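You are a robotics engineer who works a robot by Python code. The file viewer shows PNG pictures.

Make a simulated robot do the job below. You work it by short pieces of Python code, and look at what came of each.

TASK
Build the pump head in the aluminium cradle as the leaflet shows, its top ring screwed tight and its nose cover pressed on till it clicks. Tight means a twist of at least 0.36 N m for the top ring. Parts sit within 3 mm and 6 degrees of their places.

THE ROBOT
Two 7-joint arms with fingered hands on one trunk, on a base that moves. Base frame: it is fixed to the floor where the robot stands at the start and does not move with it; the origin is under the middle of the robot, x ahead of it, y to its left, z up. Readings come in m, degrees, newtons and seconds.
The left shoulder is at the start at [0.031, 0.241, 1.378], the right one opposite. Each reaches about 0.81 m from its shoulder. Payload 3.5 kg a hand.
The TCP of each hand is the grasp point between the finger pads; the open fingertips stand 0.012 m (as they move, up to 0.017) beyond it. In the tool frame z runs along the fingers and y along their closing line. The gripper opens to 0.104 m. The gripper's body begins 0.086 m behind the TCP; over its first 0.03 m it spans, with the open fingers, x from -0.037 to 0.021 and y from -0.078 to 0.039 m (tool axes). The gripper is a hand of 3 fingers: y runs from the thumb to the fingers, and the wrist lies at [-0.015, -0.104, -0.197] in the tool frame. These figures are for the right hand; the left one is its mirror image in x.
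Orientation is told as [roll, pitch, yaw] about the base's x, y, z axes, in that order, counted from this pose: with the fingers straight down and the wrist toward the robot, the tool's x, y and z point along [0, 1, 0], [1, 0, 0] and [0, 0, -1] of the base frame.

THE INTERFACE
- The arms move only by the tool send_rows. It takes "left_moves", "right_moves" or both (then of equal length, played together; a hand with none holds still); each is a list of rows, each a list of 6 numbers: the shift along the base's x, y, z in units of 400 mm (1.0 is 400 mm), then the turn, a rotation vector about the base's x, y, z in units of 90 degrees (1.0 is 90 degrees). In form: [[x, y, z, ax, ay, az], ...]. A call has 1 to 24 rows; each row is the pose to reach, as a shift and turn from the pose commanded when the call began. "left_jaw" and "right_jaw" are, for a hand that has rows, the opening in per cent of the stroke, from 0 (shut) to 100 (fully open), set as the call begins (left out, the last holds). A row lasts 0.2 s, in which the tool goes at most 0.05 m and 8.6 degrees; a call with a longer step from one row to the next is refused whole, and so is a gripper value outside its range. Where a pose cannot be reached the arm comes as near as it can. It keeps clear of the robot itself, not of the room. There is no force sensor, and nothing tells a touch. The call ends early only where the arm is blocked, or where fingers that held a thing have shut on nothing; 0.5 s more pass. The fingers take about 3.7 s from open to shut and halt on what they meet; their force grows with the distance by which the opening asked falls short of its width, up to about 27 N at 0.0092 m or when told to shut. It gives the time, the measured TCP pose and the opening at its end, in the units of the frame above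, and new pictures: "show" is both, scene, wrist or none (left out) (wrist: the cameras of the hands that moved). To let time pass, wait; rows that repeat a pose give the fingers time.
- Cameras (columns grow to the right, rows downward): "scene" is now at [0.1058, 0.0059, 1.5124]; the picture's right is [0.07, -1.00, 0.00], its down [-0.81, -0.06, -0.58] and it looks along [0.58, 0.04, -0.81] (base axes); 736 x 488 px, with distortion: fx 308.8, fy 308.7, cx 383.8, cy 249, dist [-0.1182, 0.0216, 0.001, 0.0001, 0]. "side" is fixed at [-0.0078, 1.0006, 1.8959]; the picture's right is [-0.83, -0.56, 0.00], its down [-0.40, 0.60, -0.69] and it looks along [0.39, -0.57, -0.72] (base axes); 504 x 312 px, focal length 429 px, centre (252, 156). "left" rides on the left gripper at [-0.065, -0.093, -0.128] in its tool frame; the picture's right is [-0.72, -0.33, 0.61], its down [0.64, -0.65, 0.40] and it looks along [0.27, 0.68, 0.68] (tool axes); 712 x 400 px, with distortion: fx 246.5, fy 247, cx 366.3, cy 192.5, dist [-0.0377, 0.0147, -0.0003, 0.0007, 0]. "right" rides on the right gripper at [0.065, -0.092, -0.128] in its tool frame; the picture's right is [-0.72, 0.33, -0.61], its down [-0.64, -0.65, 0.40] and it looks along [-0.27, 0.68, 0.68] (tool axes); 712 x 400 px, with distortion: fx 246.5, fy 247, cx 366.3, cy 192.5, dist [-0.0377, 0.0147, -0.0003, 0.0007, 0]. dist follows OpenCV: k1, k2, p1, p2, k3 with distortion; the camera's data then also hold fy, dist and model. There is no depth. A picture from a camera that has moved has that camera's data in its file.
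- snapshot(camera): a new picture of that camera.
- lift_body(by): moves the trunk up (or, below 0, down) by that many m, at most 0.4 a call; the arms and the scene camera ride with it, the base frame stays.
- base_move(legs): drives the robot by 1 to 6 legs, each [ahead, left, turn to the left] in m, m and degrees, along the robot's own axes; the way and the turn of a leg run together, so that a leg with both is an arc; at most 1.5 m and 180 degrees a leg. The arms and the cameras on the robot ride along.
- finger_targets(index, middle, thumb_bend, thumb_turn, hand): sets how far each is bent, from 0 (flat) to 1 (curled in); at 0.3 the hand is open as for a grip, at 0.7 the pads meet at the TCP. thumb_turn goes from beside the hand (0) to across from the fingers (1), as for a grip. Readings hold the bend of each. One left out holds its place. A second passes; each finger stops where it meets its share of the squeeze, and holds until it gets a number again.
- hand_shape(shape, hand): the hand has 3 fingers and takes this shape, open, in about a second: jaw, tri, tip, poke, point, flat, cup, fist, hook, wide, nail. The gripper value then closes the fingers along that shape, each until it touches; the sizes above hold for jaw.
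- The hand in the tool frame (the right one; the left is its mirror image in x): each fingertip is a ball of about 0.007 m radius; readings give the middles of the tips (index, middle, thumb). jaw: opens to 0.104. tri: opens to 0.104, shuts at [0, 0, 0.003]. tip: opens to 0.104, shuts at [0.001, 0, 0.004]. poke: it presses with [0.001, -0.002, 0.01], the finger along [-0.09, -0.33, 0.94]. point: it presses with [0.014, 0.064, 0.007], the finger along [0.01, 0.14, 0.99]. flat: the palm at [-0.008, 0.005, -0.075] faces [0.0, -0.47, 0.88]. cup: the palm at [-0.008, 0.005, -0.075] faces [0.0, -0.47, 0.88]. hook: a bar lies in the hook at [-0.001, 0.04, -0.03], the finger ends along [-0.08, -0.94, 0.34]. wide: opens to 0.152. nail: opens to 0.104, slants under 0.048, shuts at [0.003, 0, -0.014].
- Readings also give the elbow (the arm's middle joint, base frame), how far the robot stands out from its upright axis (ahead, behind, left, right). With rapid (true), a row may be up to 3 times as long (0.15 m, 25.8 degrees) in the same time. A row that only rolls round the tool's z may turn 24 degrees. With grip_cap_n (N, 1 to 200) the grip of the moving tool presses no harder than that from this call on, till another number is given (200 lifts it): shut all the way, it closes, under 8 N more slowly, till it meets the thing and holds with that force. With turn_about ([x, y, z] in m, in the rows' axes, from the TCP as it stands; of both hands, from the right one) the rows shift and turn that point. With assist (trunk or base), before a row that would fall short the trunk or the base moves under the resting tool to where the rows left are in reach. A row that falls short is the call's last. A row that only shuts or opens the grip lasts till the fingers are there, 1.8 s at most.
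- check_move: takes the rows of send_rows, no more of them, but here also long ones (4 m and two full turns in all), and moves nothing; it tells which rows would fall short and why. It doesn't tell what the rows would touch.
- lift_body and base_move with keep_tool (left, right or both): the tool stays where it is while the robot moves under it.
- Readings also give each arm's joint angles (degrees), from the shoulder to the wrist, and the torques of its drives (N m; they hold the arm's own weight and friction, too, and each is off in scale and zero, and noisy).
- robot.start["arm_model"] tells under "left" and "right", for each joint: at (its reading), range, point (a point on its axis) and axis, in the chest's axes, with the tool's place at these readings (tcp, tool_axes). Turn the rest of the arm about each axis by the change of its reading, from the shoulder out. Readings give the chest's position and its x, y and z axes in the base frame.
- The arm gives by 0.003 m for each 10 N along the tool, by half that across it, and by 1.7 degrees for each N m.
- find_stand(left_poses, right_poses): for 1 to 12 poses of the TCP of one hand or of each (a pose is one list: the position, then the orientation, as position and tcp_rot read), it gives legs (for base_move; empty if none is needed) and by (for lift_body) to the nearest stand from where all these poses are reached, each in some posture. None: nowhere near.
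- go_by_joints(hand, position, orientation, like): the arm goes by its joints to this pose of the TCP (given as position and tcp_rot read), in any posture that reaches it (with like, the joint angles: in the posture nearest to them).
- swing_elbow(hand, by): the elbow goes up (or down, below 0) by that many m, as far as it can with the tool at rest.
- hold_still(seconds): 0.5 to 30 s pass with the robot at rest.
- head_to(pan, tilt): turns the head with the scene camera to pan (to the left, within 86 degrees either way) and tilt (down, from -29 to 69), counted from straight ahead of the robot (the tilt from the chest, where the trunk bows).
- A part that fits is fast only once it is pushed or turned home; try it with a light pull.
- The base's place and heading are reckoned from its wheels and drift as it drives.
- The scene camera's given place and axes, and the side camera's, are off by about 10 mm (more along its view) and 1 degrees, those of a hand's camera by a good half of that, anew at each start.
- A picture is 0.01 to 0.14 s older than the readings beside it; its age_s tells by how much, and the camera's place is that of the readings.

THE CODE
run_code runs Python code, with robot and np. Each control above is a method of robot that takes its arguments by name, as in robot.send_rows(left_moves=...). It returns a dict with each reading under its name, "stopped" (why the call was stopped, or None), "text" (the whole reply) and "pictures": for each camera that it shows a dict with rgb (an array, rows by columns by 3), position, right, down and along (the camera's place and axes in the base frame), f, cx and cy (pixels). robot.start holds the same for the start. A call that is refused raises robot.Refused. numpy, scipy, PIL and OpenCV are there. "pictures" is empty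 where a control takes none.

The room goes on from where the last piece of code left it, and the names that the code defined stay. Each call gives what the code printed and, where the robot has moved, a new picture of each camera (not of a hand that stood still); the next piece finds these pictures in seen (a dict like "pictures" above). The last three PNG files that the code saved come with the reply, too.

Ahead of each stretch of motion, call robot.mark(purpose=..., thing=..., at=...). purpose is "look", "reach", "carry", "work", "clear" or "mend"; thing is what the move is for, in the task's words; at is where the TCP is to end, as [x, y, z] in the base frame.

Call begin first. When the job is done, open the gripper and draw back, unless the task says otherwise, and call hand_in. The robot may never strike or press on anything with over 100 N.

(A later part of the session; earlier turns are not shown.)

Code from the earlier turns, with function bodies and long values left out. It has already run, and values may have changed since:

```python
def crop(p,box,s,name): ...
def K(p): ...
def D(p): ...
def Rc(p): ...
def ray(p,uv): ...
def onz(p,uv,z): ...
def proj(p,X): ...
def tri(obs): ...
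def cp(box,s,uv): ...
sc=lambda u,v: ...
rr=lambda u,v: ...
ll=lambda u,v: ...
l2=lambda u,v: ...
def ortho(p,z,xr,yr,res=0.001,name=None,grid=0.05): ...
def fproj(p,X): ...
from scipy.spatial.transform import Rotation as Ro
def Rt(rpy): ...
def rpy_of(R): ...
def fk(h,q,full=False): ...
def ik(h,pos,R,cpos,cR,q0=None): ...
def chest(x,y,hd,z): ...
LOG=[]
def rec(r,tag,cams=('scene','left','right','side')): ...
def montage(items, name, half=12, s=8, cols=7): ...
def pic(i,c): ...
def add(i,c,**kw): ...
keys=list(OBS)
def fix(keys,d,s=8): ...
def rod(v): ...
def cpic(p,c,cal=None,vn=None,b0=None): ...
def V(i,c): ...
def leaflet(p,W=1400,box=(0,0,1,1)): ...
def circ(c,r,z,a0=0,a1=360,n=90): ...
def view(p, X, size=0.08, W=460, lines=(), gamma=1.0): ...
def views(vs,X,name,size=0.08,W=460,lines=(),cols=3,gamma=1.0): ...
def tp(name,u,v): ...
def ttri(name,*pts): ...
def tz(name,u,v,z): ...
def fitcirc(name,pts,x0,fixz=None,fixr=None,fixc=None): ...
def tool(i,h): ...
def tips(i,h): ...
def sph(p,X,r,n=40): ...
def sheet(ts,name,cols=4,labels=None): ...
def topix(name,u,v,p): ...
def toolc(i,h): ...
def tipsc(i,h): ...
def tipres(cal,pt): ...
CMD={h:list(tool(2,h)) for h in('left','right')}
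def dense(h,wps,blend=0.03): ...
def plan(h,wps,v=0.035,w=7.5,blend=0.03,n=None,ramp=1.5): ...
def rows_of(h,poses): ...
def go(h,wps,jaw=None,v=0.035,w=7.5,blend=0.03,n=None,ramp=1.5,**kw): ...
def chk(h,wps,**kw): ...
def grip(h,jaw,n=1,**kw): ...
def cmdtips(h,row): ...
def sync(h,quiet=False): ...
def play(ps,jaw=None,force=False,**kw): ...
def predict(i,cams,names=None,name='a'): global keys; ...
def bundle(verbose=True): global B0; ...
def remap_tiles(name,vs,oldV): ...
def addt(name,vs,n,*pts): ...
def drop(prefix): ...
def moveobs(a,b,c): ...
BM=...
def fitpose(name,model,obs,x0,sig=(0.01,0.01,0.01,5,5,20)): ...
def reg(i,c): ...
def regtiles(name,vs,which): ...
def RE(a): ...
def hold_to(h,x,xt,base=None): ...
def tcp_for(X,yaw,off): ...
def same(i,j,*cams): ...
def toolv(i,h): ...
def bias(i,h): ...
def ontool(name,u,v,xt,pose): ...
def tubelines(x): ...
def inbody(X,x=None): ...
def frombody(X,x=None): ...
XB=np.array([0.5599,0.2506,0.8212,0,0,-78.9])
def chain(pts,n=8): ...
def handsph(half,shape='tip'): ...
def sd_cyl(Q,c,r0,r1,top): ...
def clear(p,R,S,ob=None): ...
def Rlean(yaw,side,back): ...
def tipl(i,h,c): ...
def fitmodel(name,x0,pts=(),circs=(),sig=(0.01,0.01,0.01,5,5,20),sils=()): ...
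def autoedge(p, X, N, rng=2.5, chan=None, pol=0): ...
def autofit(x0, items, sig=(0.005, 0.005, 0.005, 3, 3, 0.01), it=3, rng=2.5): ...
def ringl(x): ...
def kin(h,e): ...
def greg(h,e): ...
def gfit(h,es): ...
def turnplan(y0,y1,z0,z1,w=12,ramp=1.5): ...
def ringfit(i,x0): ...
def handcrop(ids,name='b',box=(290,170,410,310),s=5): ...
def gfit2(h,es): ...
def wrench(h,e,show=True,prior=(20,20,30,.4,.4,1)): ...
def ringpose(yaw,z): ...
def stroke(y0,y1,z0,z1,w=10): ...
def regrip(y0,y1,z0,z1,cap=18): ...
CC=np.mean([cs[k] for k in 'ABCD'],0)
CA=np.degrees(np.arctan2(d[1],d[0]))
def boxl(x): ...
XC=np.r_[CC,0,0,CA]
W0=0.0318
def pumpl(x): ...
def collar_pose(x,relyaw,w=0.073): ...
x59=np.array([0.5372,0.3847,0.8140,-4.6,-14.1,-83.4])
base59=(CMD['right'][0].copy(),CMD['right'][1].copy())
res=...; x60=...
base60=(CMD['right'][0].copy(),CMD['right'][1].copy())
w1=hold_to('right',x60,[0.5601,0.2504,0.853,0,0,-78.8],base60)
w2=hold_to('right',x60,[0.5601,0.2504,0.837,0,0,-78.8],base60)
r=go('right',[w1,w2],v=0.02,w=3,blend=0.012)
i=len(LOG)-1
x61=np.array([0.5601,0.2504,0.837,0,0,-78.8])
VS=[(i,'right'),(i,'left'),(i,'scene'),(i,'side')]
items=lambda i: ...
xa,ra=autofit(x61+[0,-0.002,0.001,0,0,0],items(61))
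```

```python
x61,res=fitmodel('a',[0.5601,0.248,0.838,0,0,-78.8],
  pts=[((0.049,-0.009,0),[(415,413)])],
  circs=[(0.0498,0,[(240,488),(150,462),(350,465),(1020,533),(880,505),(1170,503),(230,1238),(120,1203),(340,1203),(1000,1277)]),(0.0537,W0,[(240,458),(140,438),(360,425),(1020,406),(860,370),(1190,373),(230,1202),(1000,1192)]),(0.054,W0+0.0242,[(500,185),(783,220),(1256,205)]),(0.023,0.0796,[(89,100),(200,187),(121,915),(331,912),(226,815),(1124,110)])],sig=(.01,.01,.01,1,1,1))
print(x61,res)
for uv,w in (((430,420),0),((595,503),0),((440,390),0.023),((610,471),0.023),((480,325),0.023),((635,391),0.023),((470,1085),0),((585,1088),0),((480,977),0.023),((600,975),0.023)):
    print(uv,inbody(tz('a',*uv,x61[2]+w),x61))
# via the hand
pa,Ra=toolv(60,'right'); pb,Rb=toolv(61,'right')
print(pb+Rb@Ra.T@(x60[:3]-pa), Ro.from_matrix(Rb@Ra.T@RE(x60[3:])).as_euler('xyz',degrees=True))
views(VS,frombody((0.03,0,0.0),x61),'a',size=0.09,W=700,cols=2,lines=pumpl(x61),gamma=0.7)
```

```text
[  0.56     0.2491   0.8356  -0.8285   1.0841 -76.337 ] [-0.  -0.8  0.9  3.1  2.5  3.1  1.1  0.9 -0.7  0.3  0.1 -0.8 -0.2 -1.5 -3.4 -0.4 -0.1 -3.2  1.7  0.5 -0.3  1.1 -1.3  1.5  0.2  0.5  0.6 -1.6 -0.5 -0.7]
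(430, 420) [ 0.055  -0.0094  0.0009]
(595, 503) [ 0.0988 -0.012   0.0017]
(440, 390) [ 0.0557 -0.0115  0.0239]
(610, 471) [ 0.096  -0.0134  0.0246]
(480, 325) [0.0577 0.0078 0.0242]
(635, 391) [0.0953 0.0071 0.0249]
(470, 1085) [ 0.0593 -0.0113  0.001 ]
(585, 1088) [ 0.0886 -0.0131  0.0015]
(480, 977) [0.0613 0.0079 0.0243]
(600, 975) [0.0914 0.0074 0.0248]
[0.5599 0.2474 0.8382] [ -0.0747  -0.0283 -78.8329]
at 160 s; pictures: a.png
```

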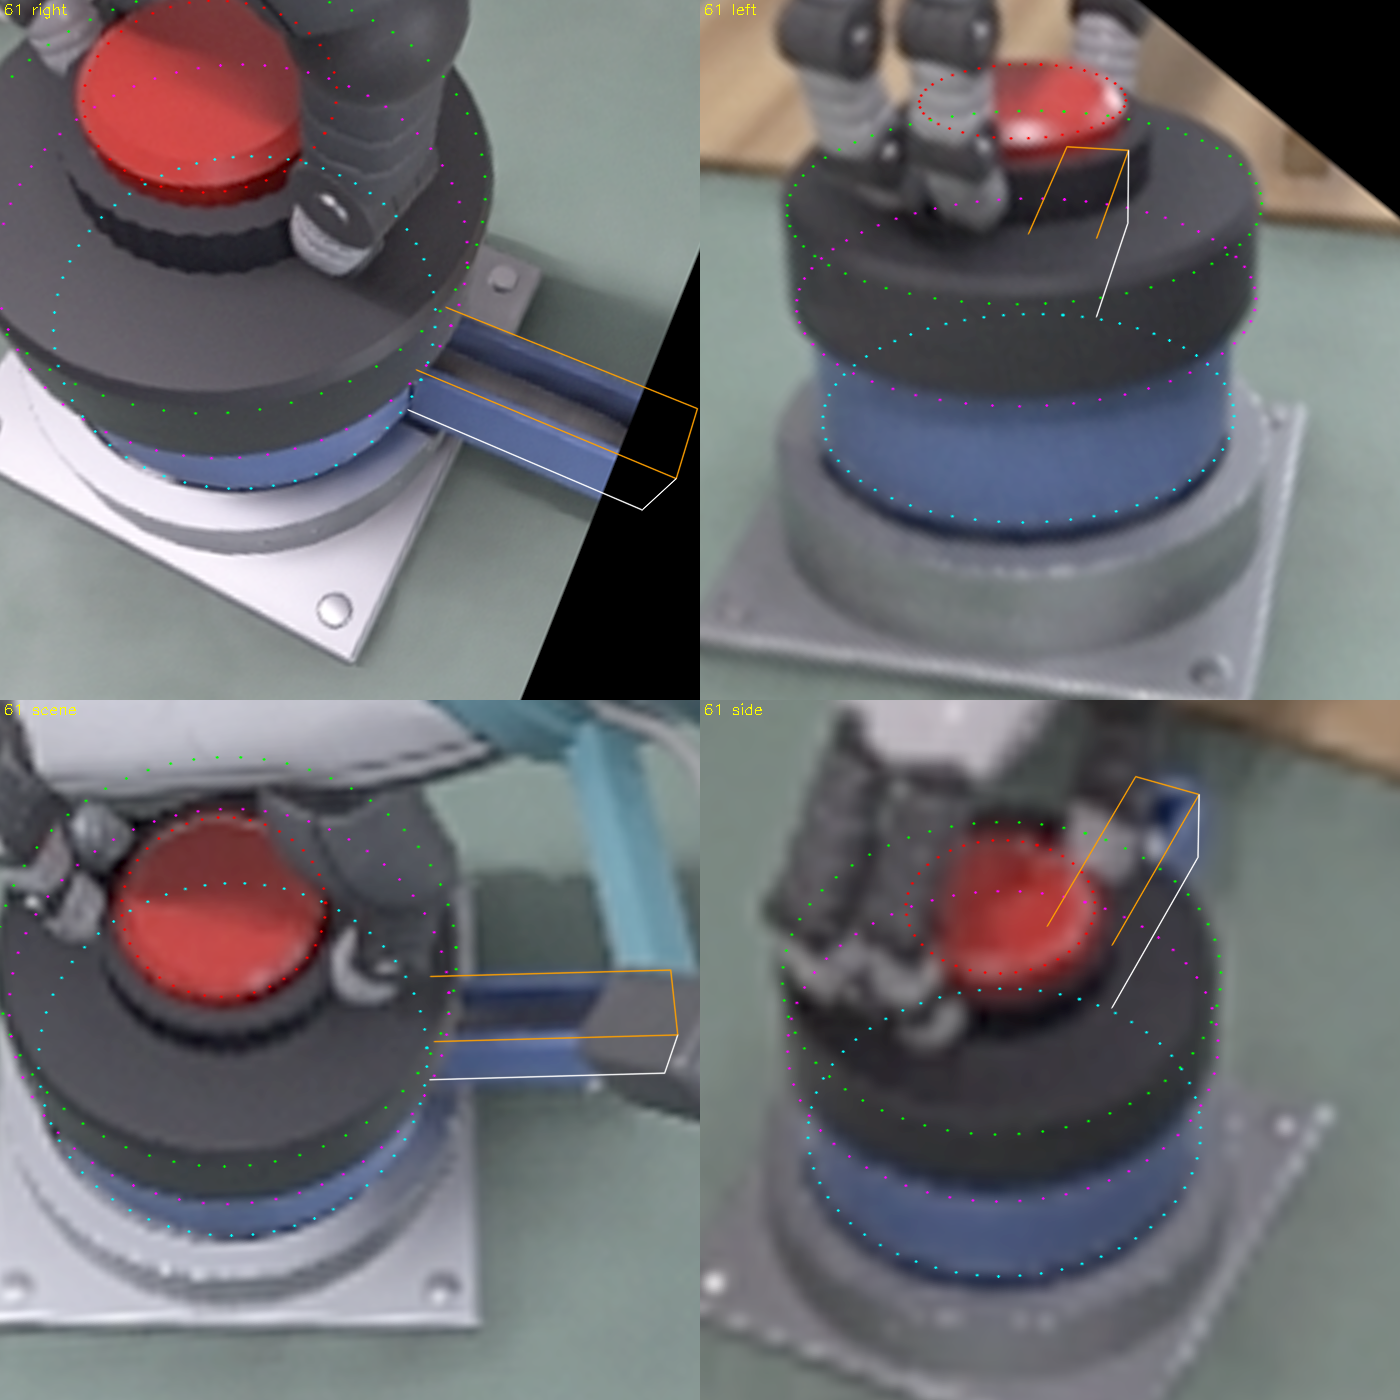

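```python
p,R=CMD['right']
pg=p+np.array([0.0002,0.0013,-0.0095]); Rg=RE([0,0,-0.4])@R
robot.mark(purpose='mend',thing='pump head (set it back into the aluminium cradle)',at=[float(v) for v in pg-[0,0,0.007]])
r=go('right',[(p+[0.0002,0.0013,-0.003],Rg),(pg,None)],n=3,blend=0,ramp=0)
e=rec(r,'pump entering'); i=len(LOG)-1
same(i,61,'scene','left','side','right')
wrench('right',r); bias(i,'right')
x62=np.array([0.5601,0.2503,0.828,0,0,-78.8])
VS=[(i,'right'),(i,'left'),(i,'scene'),(i,'side')]
views(VS,frombody((0.03,0,0.0),x62),'a',size=0.09,W=700,cols=2,lines=pumpl(x62),gamma=0.7)
predict(-1,['right'],['cNL','cNR','cFR','lBL'],name='b')
```

```text
right t 161.1 n 3 [0.5592, 0.2511, 0.9022] [1.1, -0.7, 82.3] err [ 0.4 -0.6  1.1  0.4  0.3  0. ] w 0.0482 
   tips [[0.0058, 0.032, 0.0041], [-0.0109, 0.032, 0.0037], [-0.0008, -0.0344, 0.0035]] 
   q [62.8, 25.4, -85.9, 106.0, 54.4, -51.0, 10.4] tq [8.14, -1.42, 5.0, 3.29, -0.14, 1.11, 0.11]
STOP None ["right joints allow a turn about the tool's z of: [160.0, -170.0]"]
hand exerts F [0.6 1.7 1.2] M [-0.02  0.07  0.06] +- [0.86 1.14 0.77 0.22 0.19 0.13] res [ 0.76 -0.77  0.78  0.26 -0.05  0.44  0.01]
seen-cmd right [ 0.1  -2.3  -0.45  0.48  0.24 -0.08]
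at 161 s; pictures: scene, right, side, a.png, b.png
```

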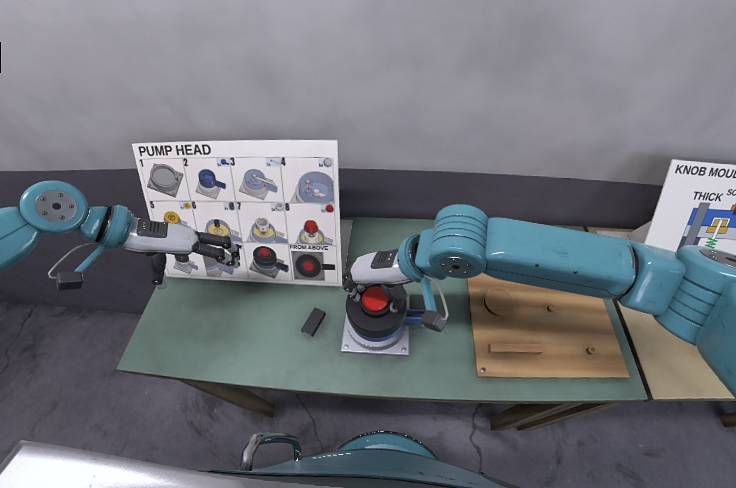

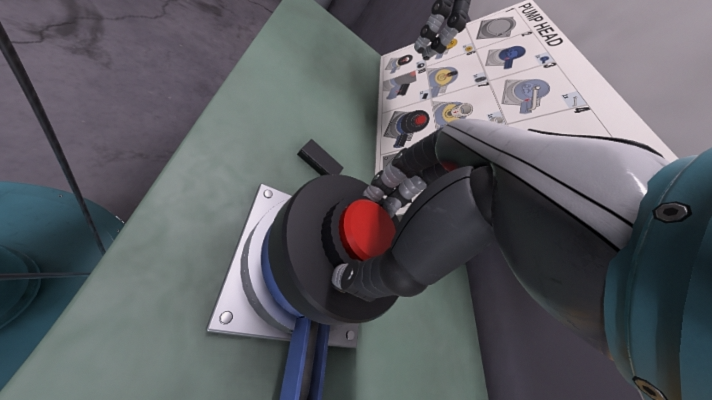

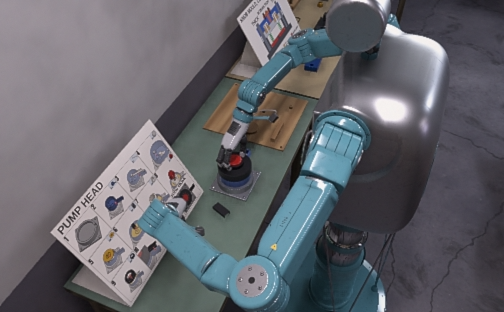

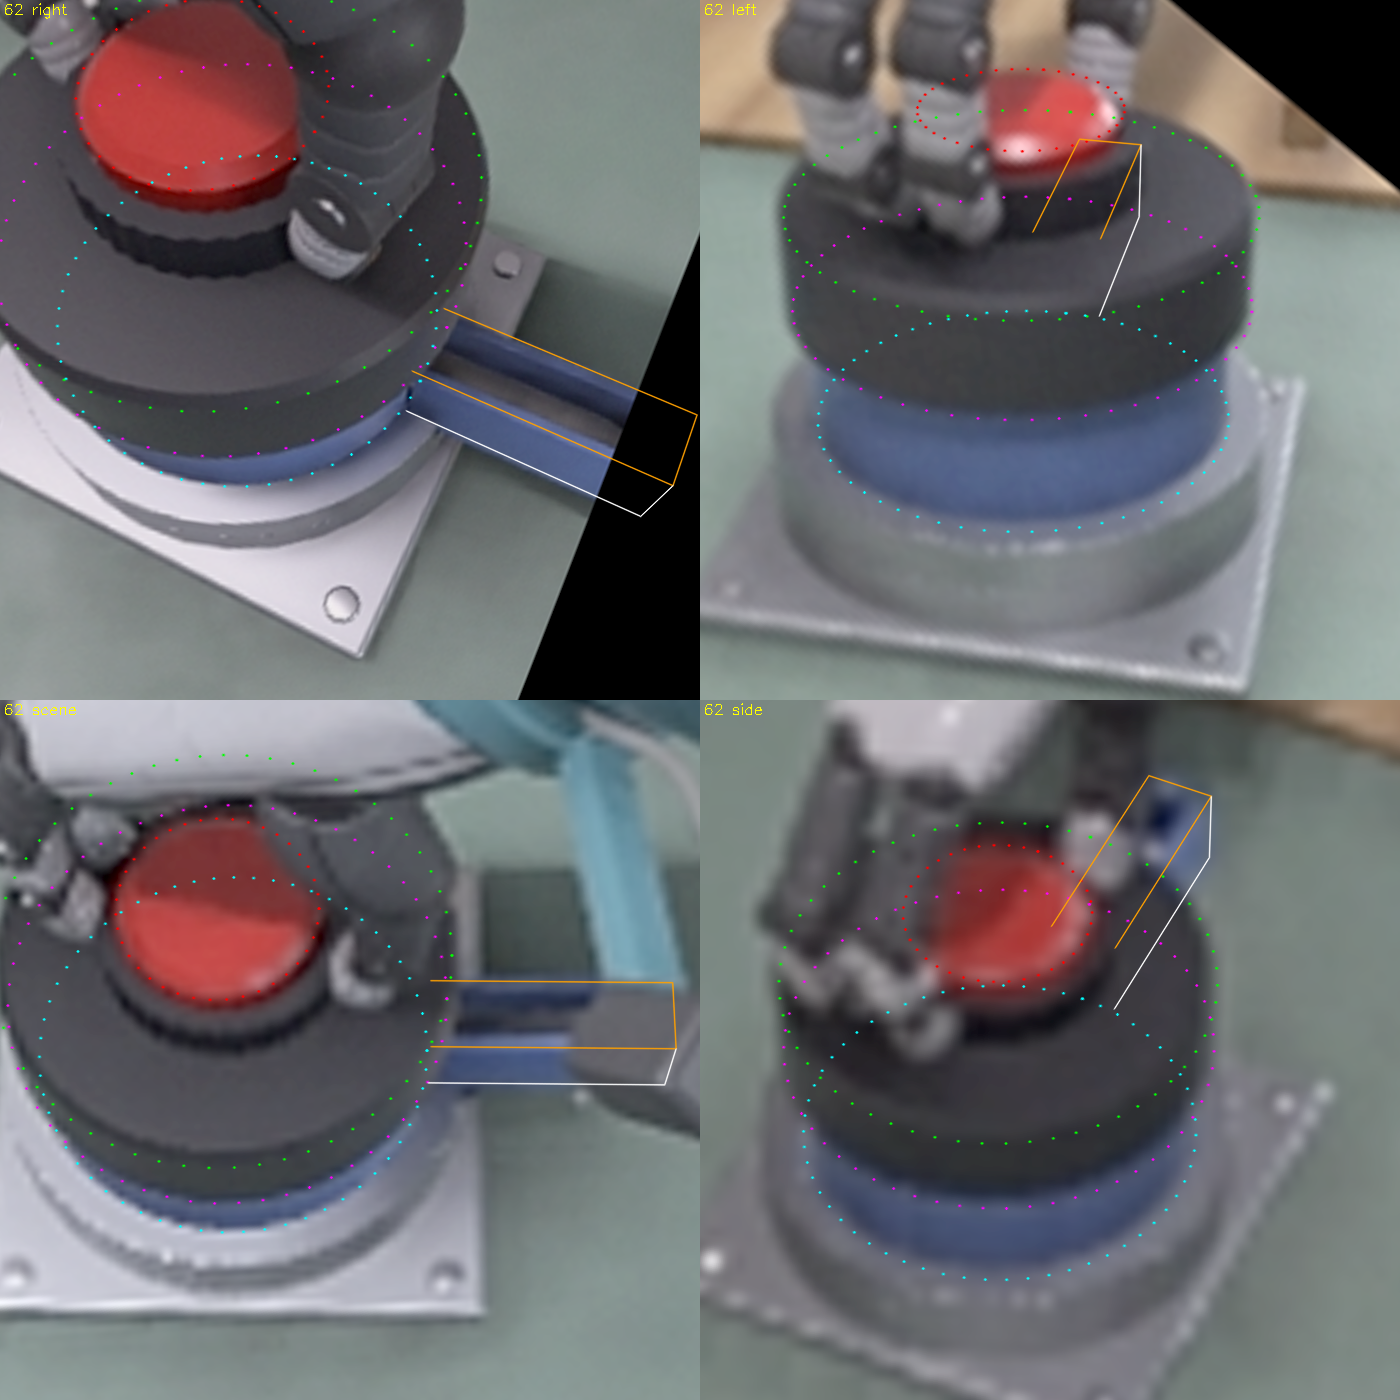

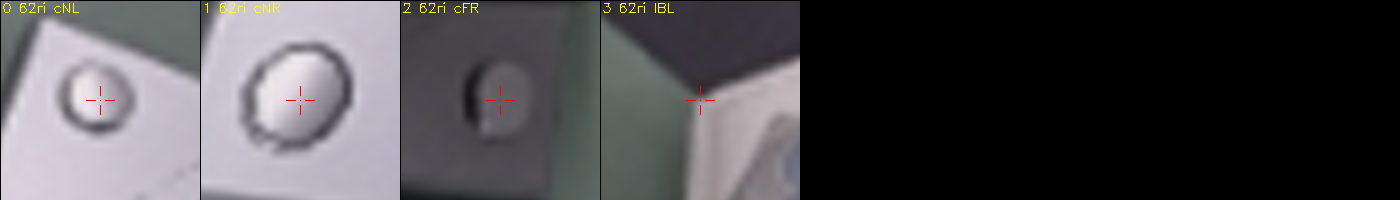

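```python
p,R=CMD['right']
pg=p+np.array([0,0.0002,-0.008])
r=go('right',[(pg,None)],n=3)
e=rec(r,'pump seated'); i=len(LOG)-1
same(i,61,'scene','left','side','right')
wrench('right',r); bias(i,'right')
VS=[(i,'right'),(i,'left'),(i,'scene'),(i,'side')]
views(VS,frombody((0.03,0,0.0)),'a',size=0.09,W=700,cols=2,lines=pumpl(XB),gamma=0.7)
views([(i,'right'),(i,'left'),(i,'scene'),(i,'side')],np.array([0.53,0.385,0.808]),'b',size=0.045,W=700,cols=2,gamma=0.55)
```

```text
right t 161.9 n 3 [0.5591, 0.2522, 0.8969] [1.1, -0.7, 82.3] err [0.3 0.3 3.8 0.4 0.3 0. ] w 0.048 
   tips [[0.0058, 0.032, 0.0041], [-0.0109, 0.032, 0.0037], [-0.0008, -0.0344, 0.0035]] 
   q [63.1, 25.0, -87.2, 105.0, 54.2, -49.8, 10.7] tq [7.84, -0.97, 3.81, 2.39, -0.36, 0.62, -0.06]
STOP None ["right joints allow a turn about the tool's z of: [160.0, -170.0]"]
hand exerts F [ 1.3  2.6 -2.7] M [-0.31  0.04  0.17] +- [0.86 1.14 0.78 0.21 0.19 0.13] res [ 0.28 -0.4  -0.69 -0.72 -0.23 -0.1  -0.16]
seen-cmd right [ 0.28 -1.41  1.32  0.35  0.35 -0.17]
at 162 s; pictures: scene, right, side, a.png, b.png
```

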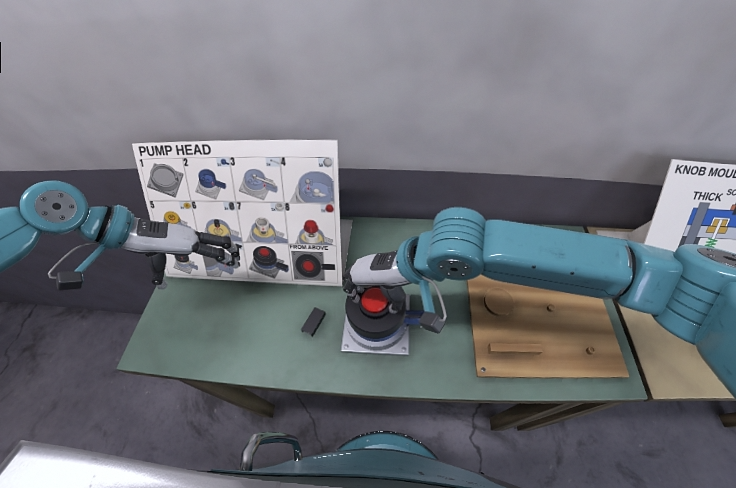

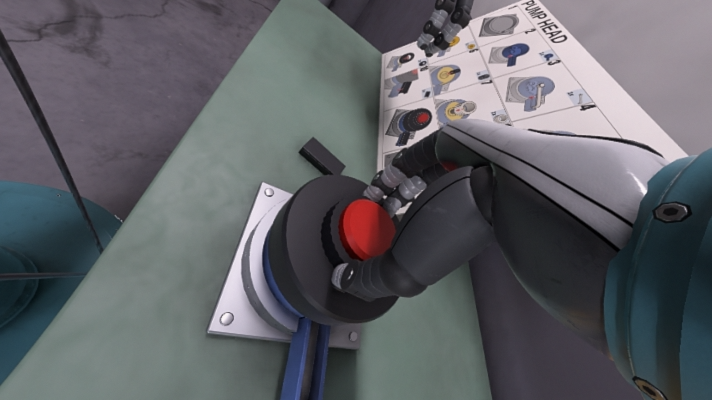

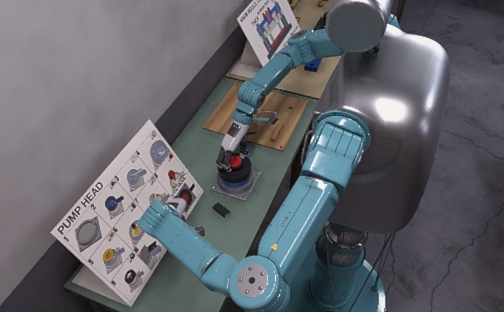

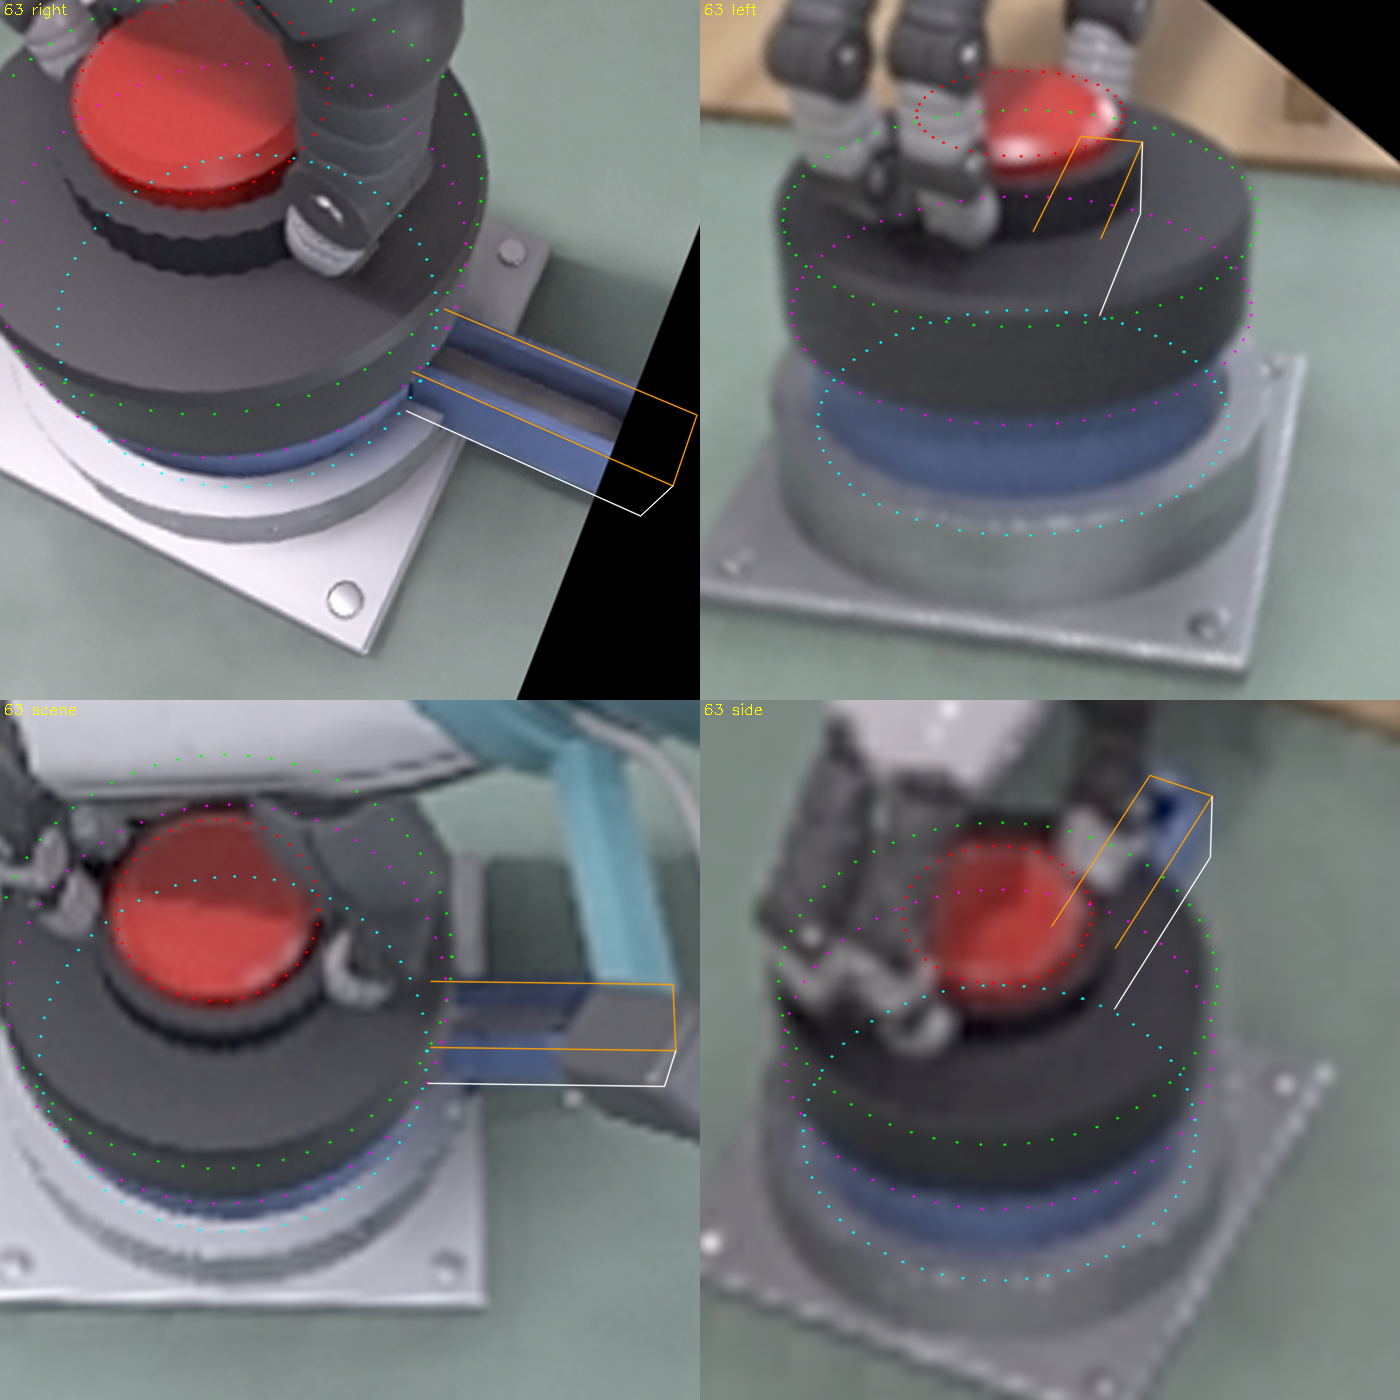

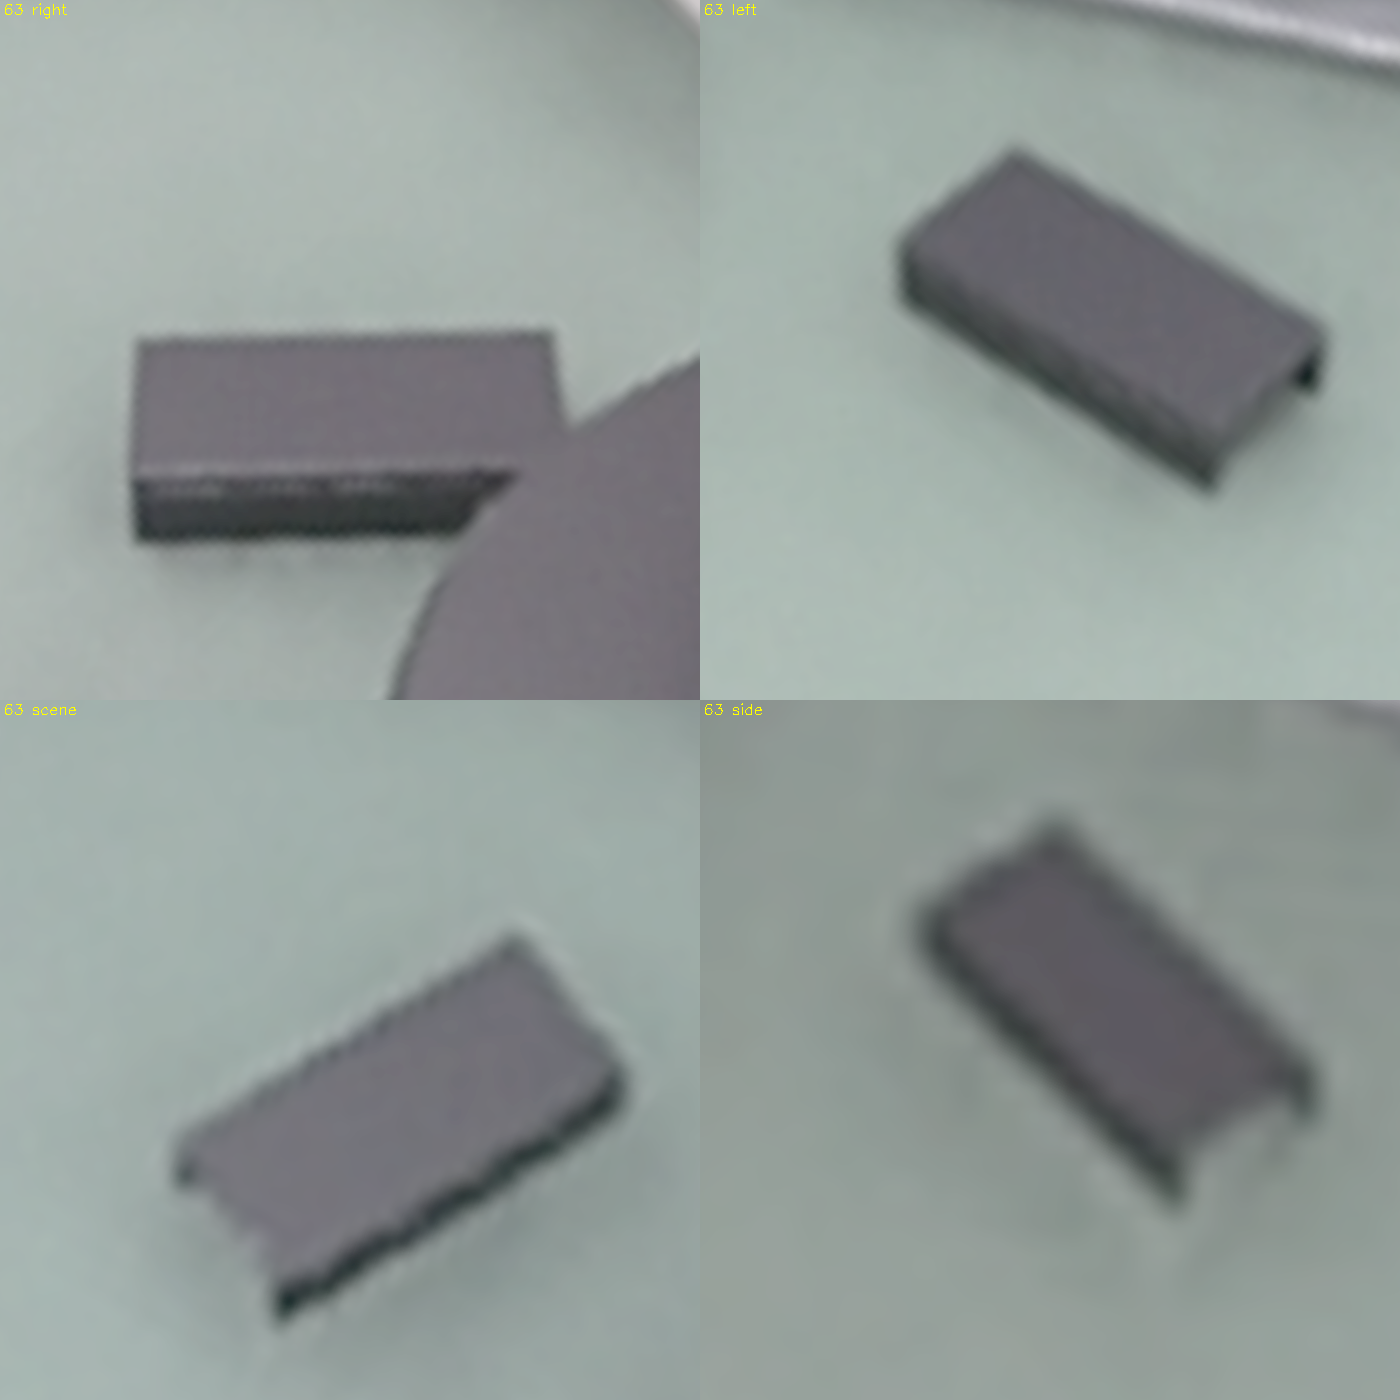

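```python
for k in (49,50,52,53,54,63):
    e=LOG[k]; print(k,e['tag'],e['right_position'],e['right_tcp_rot'],e['right_joint torques']); wrench('right',e)
# cover corners
cs={'NL':[(137,339),(1213,437),(172,1140)],'NR':[(130,470),(1328,326),(268,1282)],'FL':[(553,329),(897,240),(514,929)],'FR':[(1016,143),(628,1064)]}
for k,v in cs.items(): print(k,ttri('b',*v),[tz('b',*u,0.812) for u in v])
print(CC,CA,XC)
```

```text
49 regrip [0.5589, 0.25, 0.8983] [-0.4, -0.2, 24.2] [5.69, -3.92, 2.04, 4.75, -0.68, 0.52, 0.14]
hand exerts F [-0.1 -0.2  0.1] M [ 0.08 -0.02 -0.01] +- [0.78 1.17 0.79 0.23 0.16 0.11] res [ 0.39  0.21 -0.07  0.09 -0.01  0.03  0.04]
50 turn [0.5588, 0.2511, 0.8966] [0.2, -0.3, 2.3] [4.2, -5.9, 0.81, 4.09, 0.23, -0.07, 0.13]
hand exerts F [-2.5  0.2 -1.9] M [-0.09  0.28 -0.14] +- [0.76 1.18 0.77 0.23 0.16 0.13] res [-1.38  0.1  -0.83 -0.65  0.83 -0.5   0.03]
52 regrip [0.558, 0.2459, 0.8966] [0.1, -0.2, 155.1] [7.81, -2.48, 3.07, 2.47, 0.05, 0.16, 0.0]
hand exerts F [ 1.1  1.5 -3.9] M [-0.2  -0.02  0.13] +- [1.06 1.12 0.69 0.22 0.25 0.15] res [-1.28  0.04 -0.55 -0.68 -0.62  0.15 -0.1 ]
53 turn [0.5552, 0.2505, 0.8963] [0.0, -0.4, 81.4] [6.81, 4.66, 3.95, 1.5, -1.54, -0.61, 0.48]
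hand exerts F [ 2.7 -5.3 -2.5] M [-0.25 -0.3  -0.98] +- [0.87 1.12 0.75 0.22 0.18 0.12] res [-0.01  4.4   0.45 -2.79 -1.3  -1.45  0.37]
54 overcover [0.5346, 0.4081, 0.8961] [-0.1, 0.1, 77.7] [6.23, -4.55, 2.47, 3.18, 0.19, 0.35, 0.14]
hand exerts F [-2.4 -0.6 -4.9] M [ 0.22 -0.2  -0.13] +- [0.79 1.42 0.79 0.25 0.17 0.11] res [-2.34  0.48 -1.95 -0.22  0.33 -0.36  0.04]
63 pump seated [0.5591, 0.2522, 0.8969] [1.1, -0.7, 82.3] [7.84, -0.97, 3.81, 2.39, -0.36, 0.62, -0.06]
hand exerts F [ 1.3  2.6 -2.7] M [-0.31  0.04  0.17] +- [0.86 1.14 0.78 0.21 0.19 0.13] res [ 0.28 -0.4  -0.69 -0.72 -0.23 -0.1  -0.16]
NL (array([0.5035, 0.3898, 0.8108]), [0.0005, 0.0001, 0.0004]) [array([0.5031, 0.3879, 0.812 ]), array([0.5031, 0.3906, 0.812 ]), array([0.5035, 0.3897, 0.812 ])]
NR (array([0.4993, 0.3664, 0.8116]), [0.0006, 0.0006, 0.0008]) [array([0.4993, 0.3652, 0.812 ]), array([0.4998, 0.3663, 0.812 ]), array([0.4988, 0.3669, 0.812 ])]
FL (array([0.556 , 0.3812, 0.8111]), [0.0006, 0.0002, 0.0007]) [array([0.5553, 0.3795, 0.812 ]), array([0.5555, 0.3816, 0.812 ]), array([0.5561, 0.3815, 0.812 ])]
FR (array([0.5524, 0.3574, 0.8121]), [0.0004, 0.0004]) [array([0.552 , 0.3574, 0.812 ]), array([0.5529, 0.3575, 0.812 ])]
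[0.5334 0.3959 0.8119] -12.623840059637446 [  0.5334   0.3959   0.8119   0.       0.     -12.6238]
at 162 s; pictures: none, as the robot has not moved
```

```python
p,R=CMD['right']; ax=p+R@np.array([-0.0017,0.001,0])
dR=RE([0,0,-8]); pg=ax+dR@(p-ax)+[0,0,0.001]
robot.mark(purpose='mend',thing='top ring (confirm it is still tight)',at=[float(v) for v in pg])
r=go('right',[(pg,dR@R)],n=3)
e=rec(r,'check twist'); i=len(LOG)-1
same(i,61,'scene','left','side','right')
wrench('right',r); bias(i,'right')
VS=[(63,'right'),(i,'right'),(63,'left'),(i,'left')]
views(VS,frombody((0.02,0,0.03)),'a',size=0.085,W=700,cols=2,lines=pumpl(XB)[2:],gamma=0.6)
```

```text
right t 163.0 n 3 [0.559, 0.252, 0.8953] [0.8, -0.7, 74.9] err [ 0.3 -0.1  1.2  0.4 -0.1  0.6] w 0.0479 
   tips [[0.0058, 0.032, 0.0041], [-0.0101, 0.0323, 0.0034], [-0.0029, -0.0334, 0.0031]] 
   q [60.3, 25.0, -85.4, 107.9, 45.2, -53.6, 21.4] tq [7.36, 2.6, 3.61, 1.79, -0.15, -0.15, 0.26]
STOP None ["right joints allow a turn about the tool's z of: [90.0, -180.0]"]
hand exerts F [ 1.7 -3.4 -1.6] M [-0.05  0.33 -0.13] +- [0.84 1.16 0.79 0.22 0.18 0.12] res [-0.08  2.36 -0.79 -1.6   0.06 -0.93  0.16]
seen-cmd right [-0.73 -1.37  1.53  0.46 -0.05  0.6 ]
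at 163 s; pictures: scene, right, side, a.png
```

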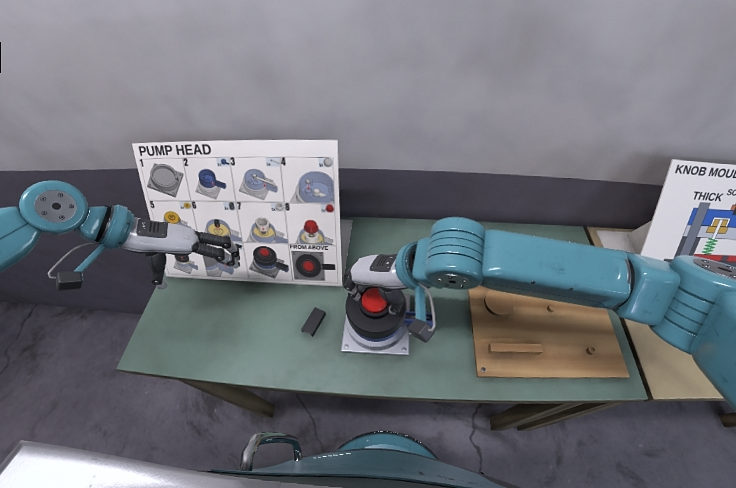

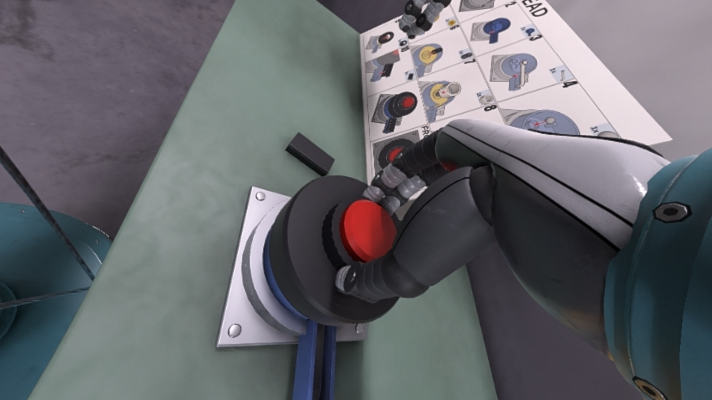

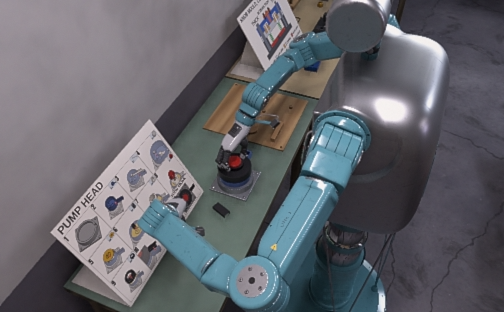

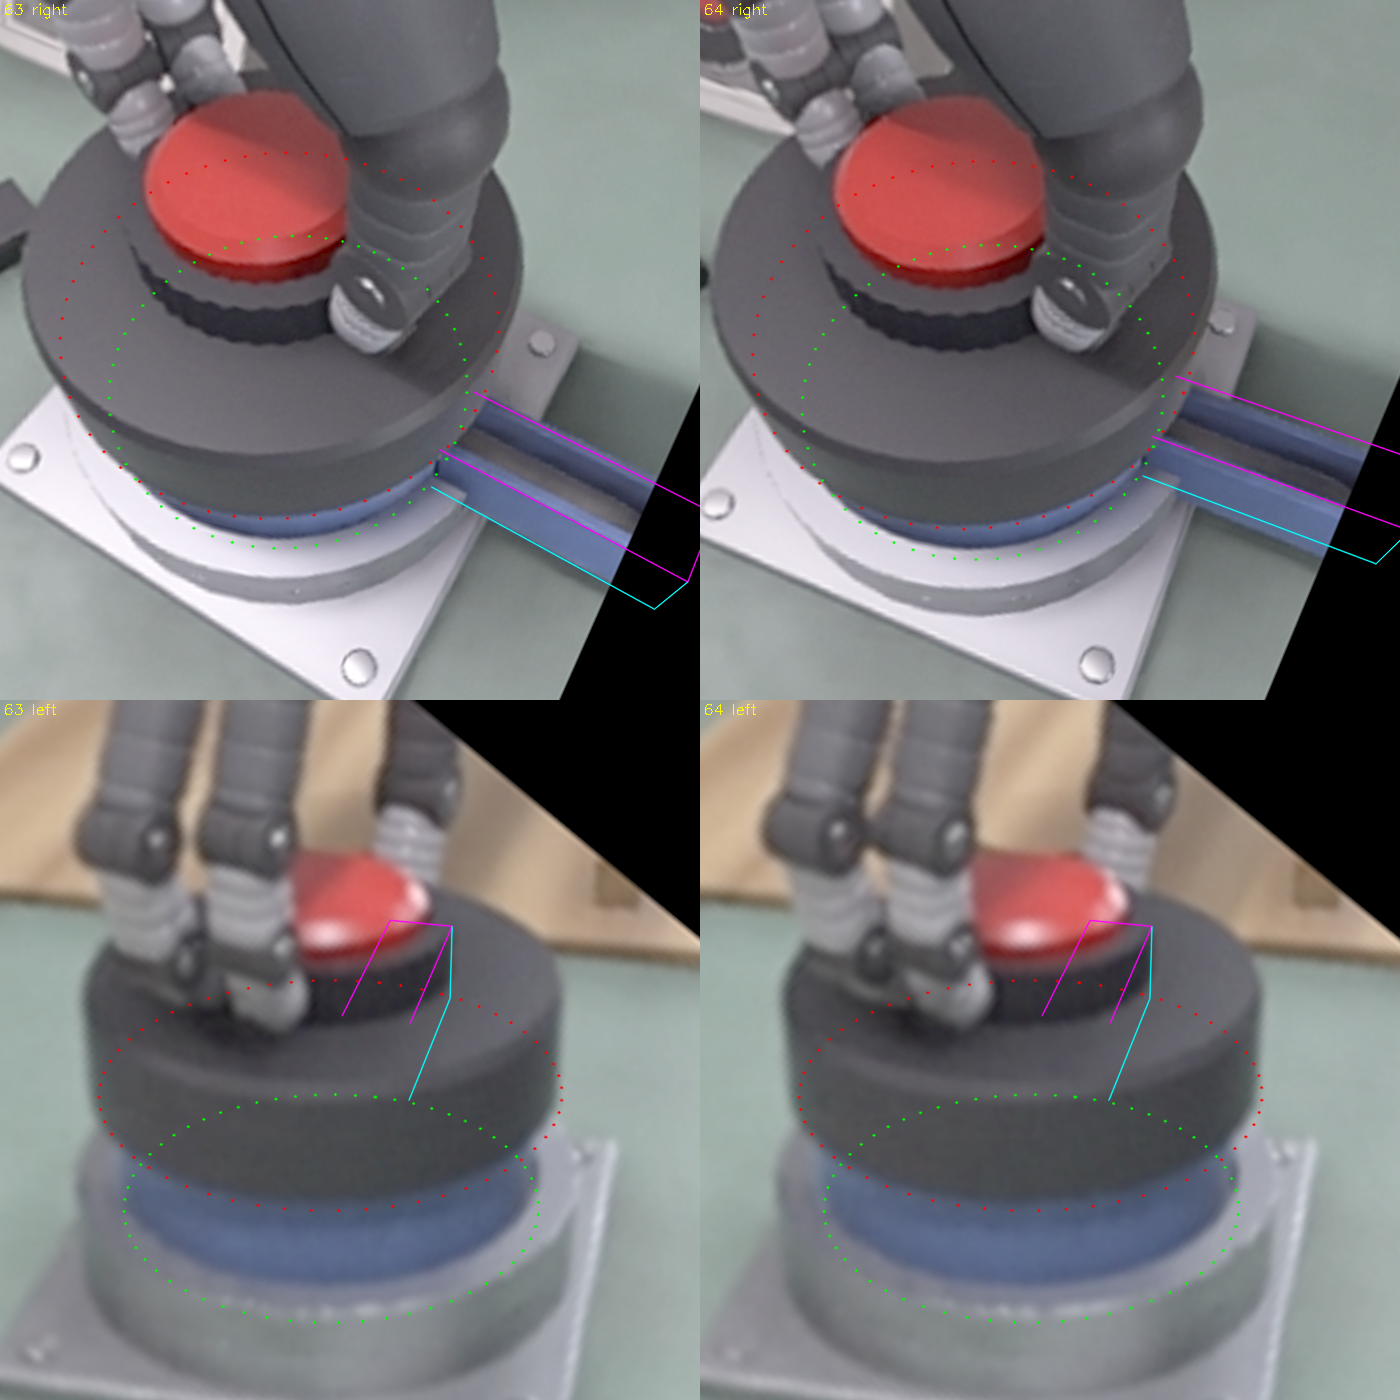

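```python
p,R=CMD['right']
dR=RE([0,0,-5]); pg=ax+dR@(p-ax)+[0,-0.0003,0]
r=go('right',[(pg,dR@R)],n=2)
e=rec(r,'check twist'); i=len(LOG)-1
same(i,61,'scene','left','side','right')
wrench('right',r); bias(i,'right')
VS=[(64,'right'),(i,'right'),(64,'left'),(i,'left')]
views(VS,frombody((0.02,0,0.03)),'a',size=0.085,W=700,cols=2,lines=pumpl(XB)[2:],gamma=0.6)
predict(-1,['right'],['cNL','cNR','cFR','lBL'],name='b')
```

```text
right t 163.9 n 2 [0.5587, 0.2522, 0.8953] [0.8, -0.7, 70.1] err [ 0.   0.2  1.2  0.4 -0.1  0.8] w 0.0479 
   tips [[0.0058, 0.032, 0.0041], [-0.0093, 0.0323, 0.0035], [-0.0054, -0.0334, 0.0035]] 
   q [58.5, 24.6, -84.3, 109.3, 40.0, -56.6, 27.7] tq [7.06, 1.6, 4.12, 1.69, -0.64, -0.44, 0.67]
STOP None ["right joints allow a turn about the tool's z of: [90.0, -180.0]"]
hand exerts F [ 0.8 -0.8 -1.2] M [-0.6  -0.17 -1.05] +- [0.83 1.16 0.79 0.22 0.17 0.11] res [-0.32  1.68 -0.06 -1.84 -0.28 -1.22  0.56]
seen-cmd right [-1.78 -0.69  1.54  0.42 -0.12  0.84]
at 164 s; pictures: scene, right, side, a.png, b.png
```

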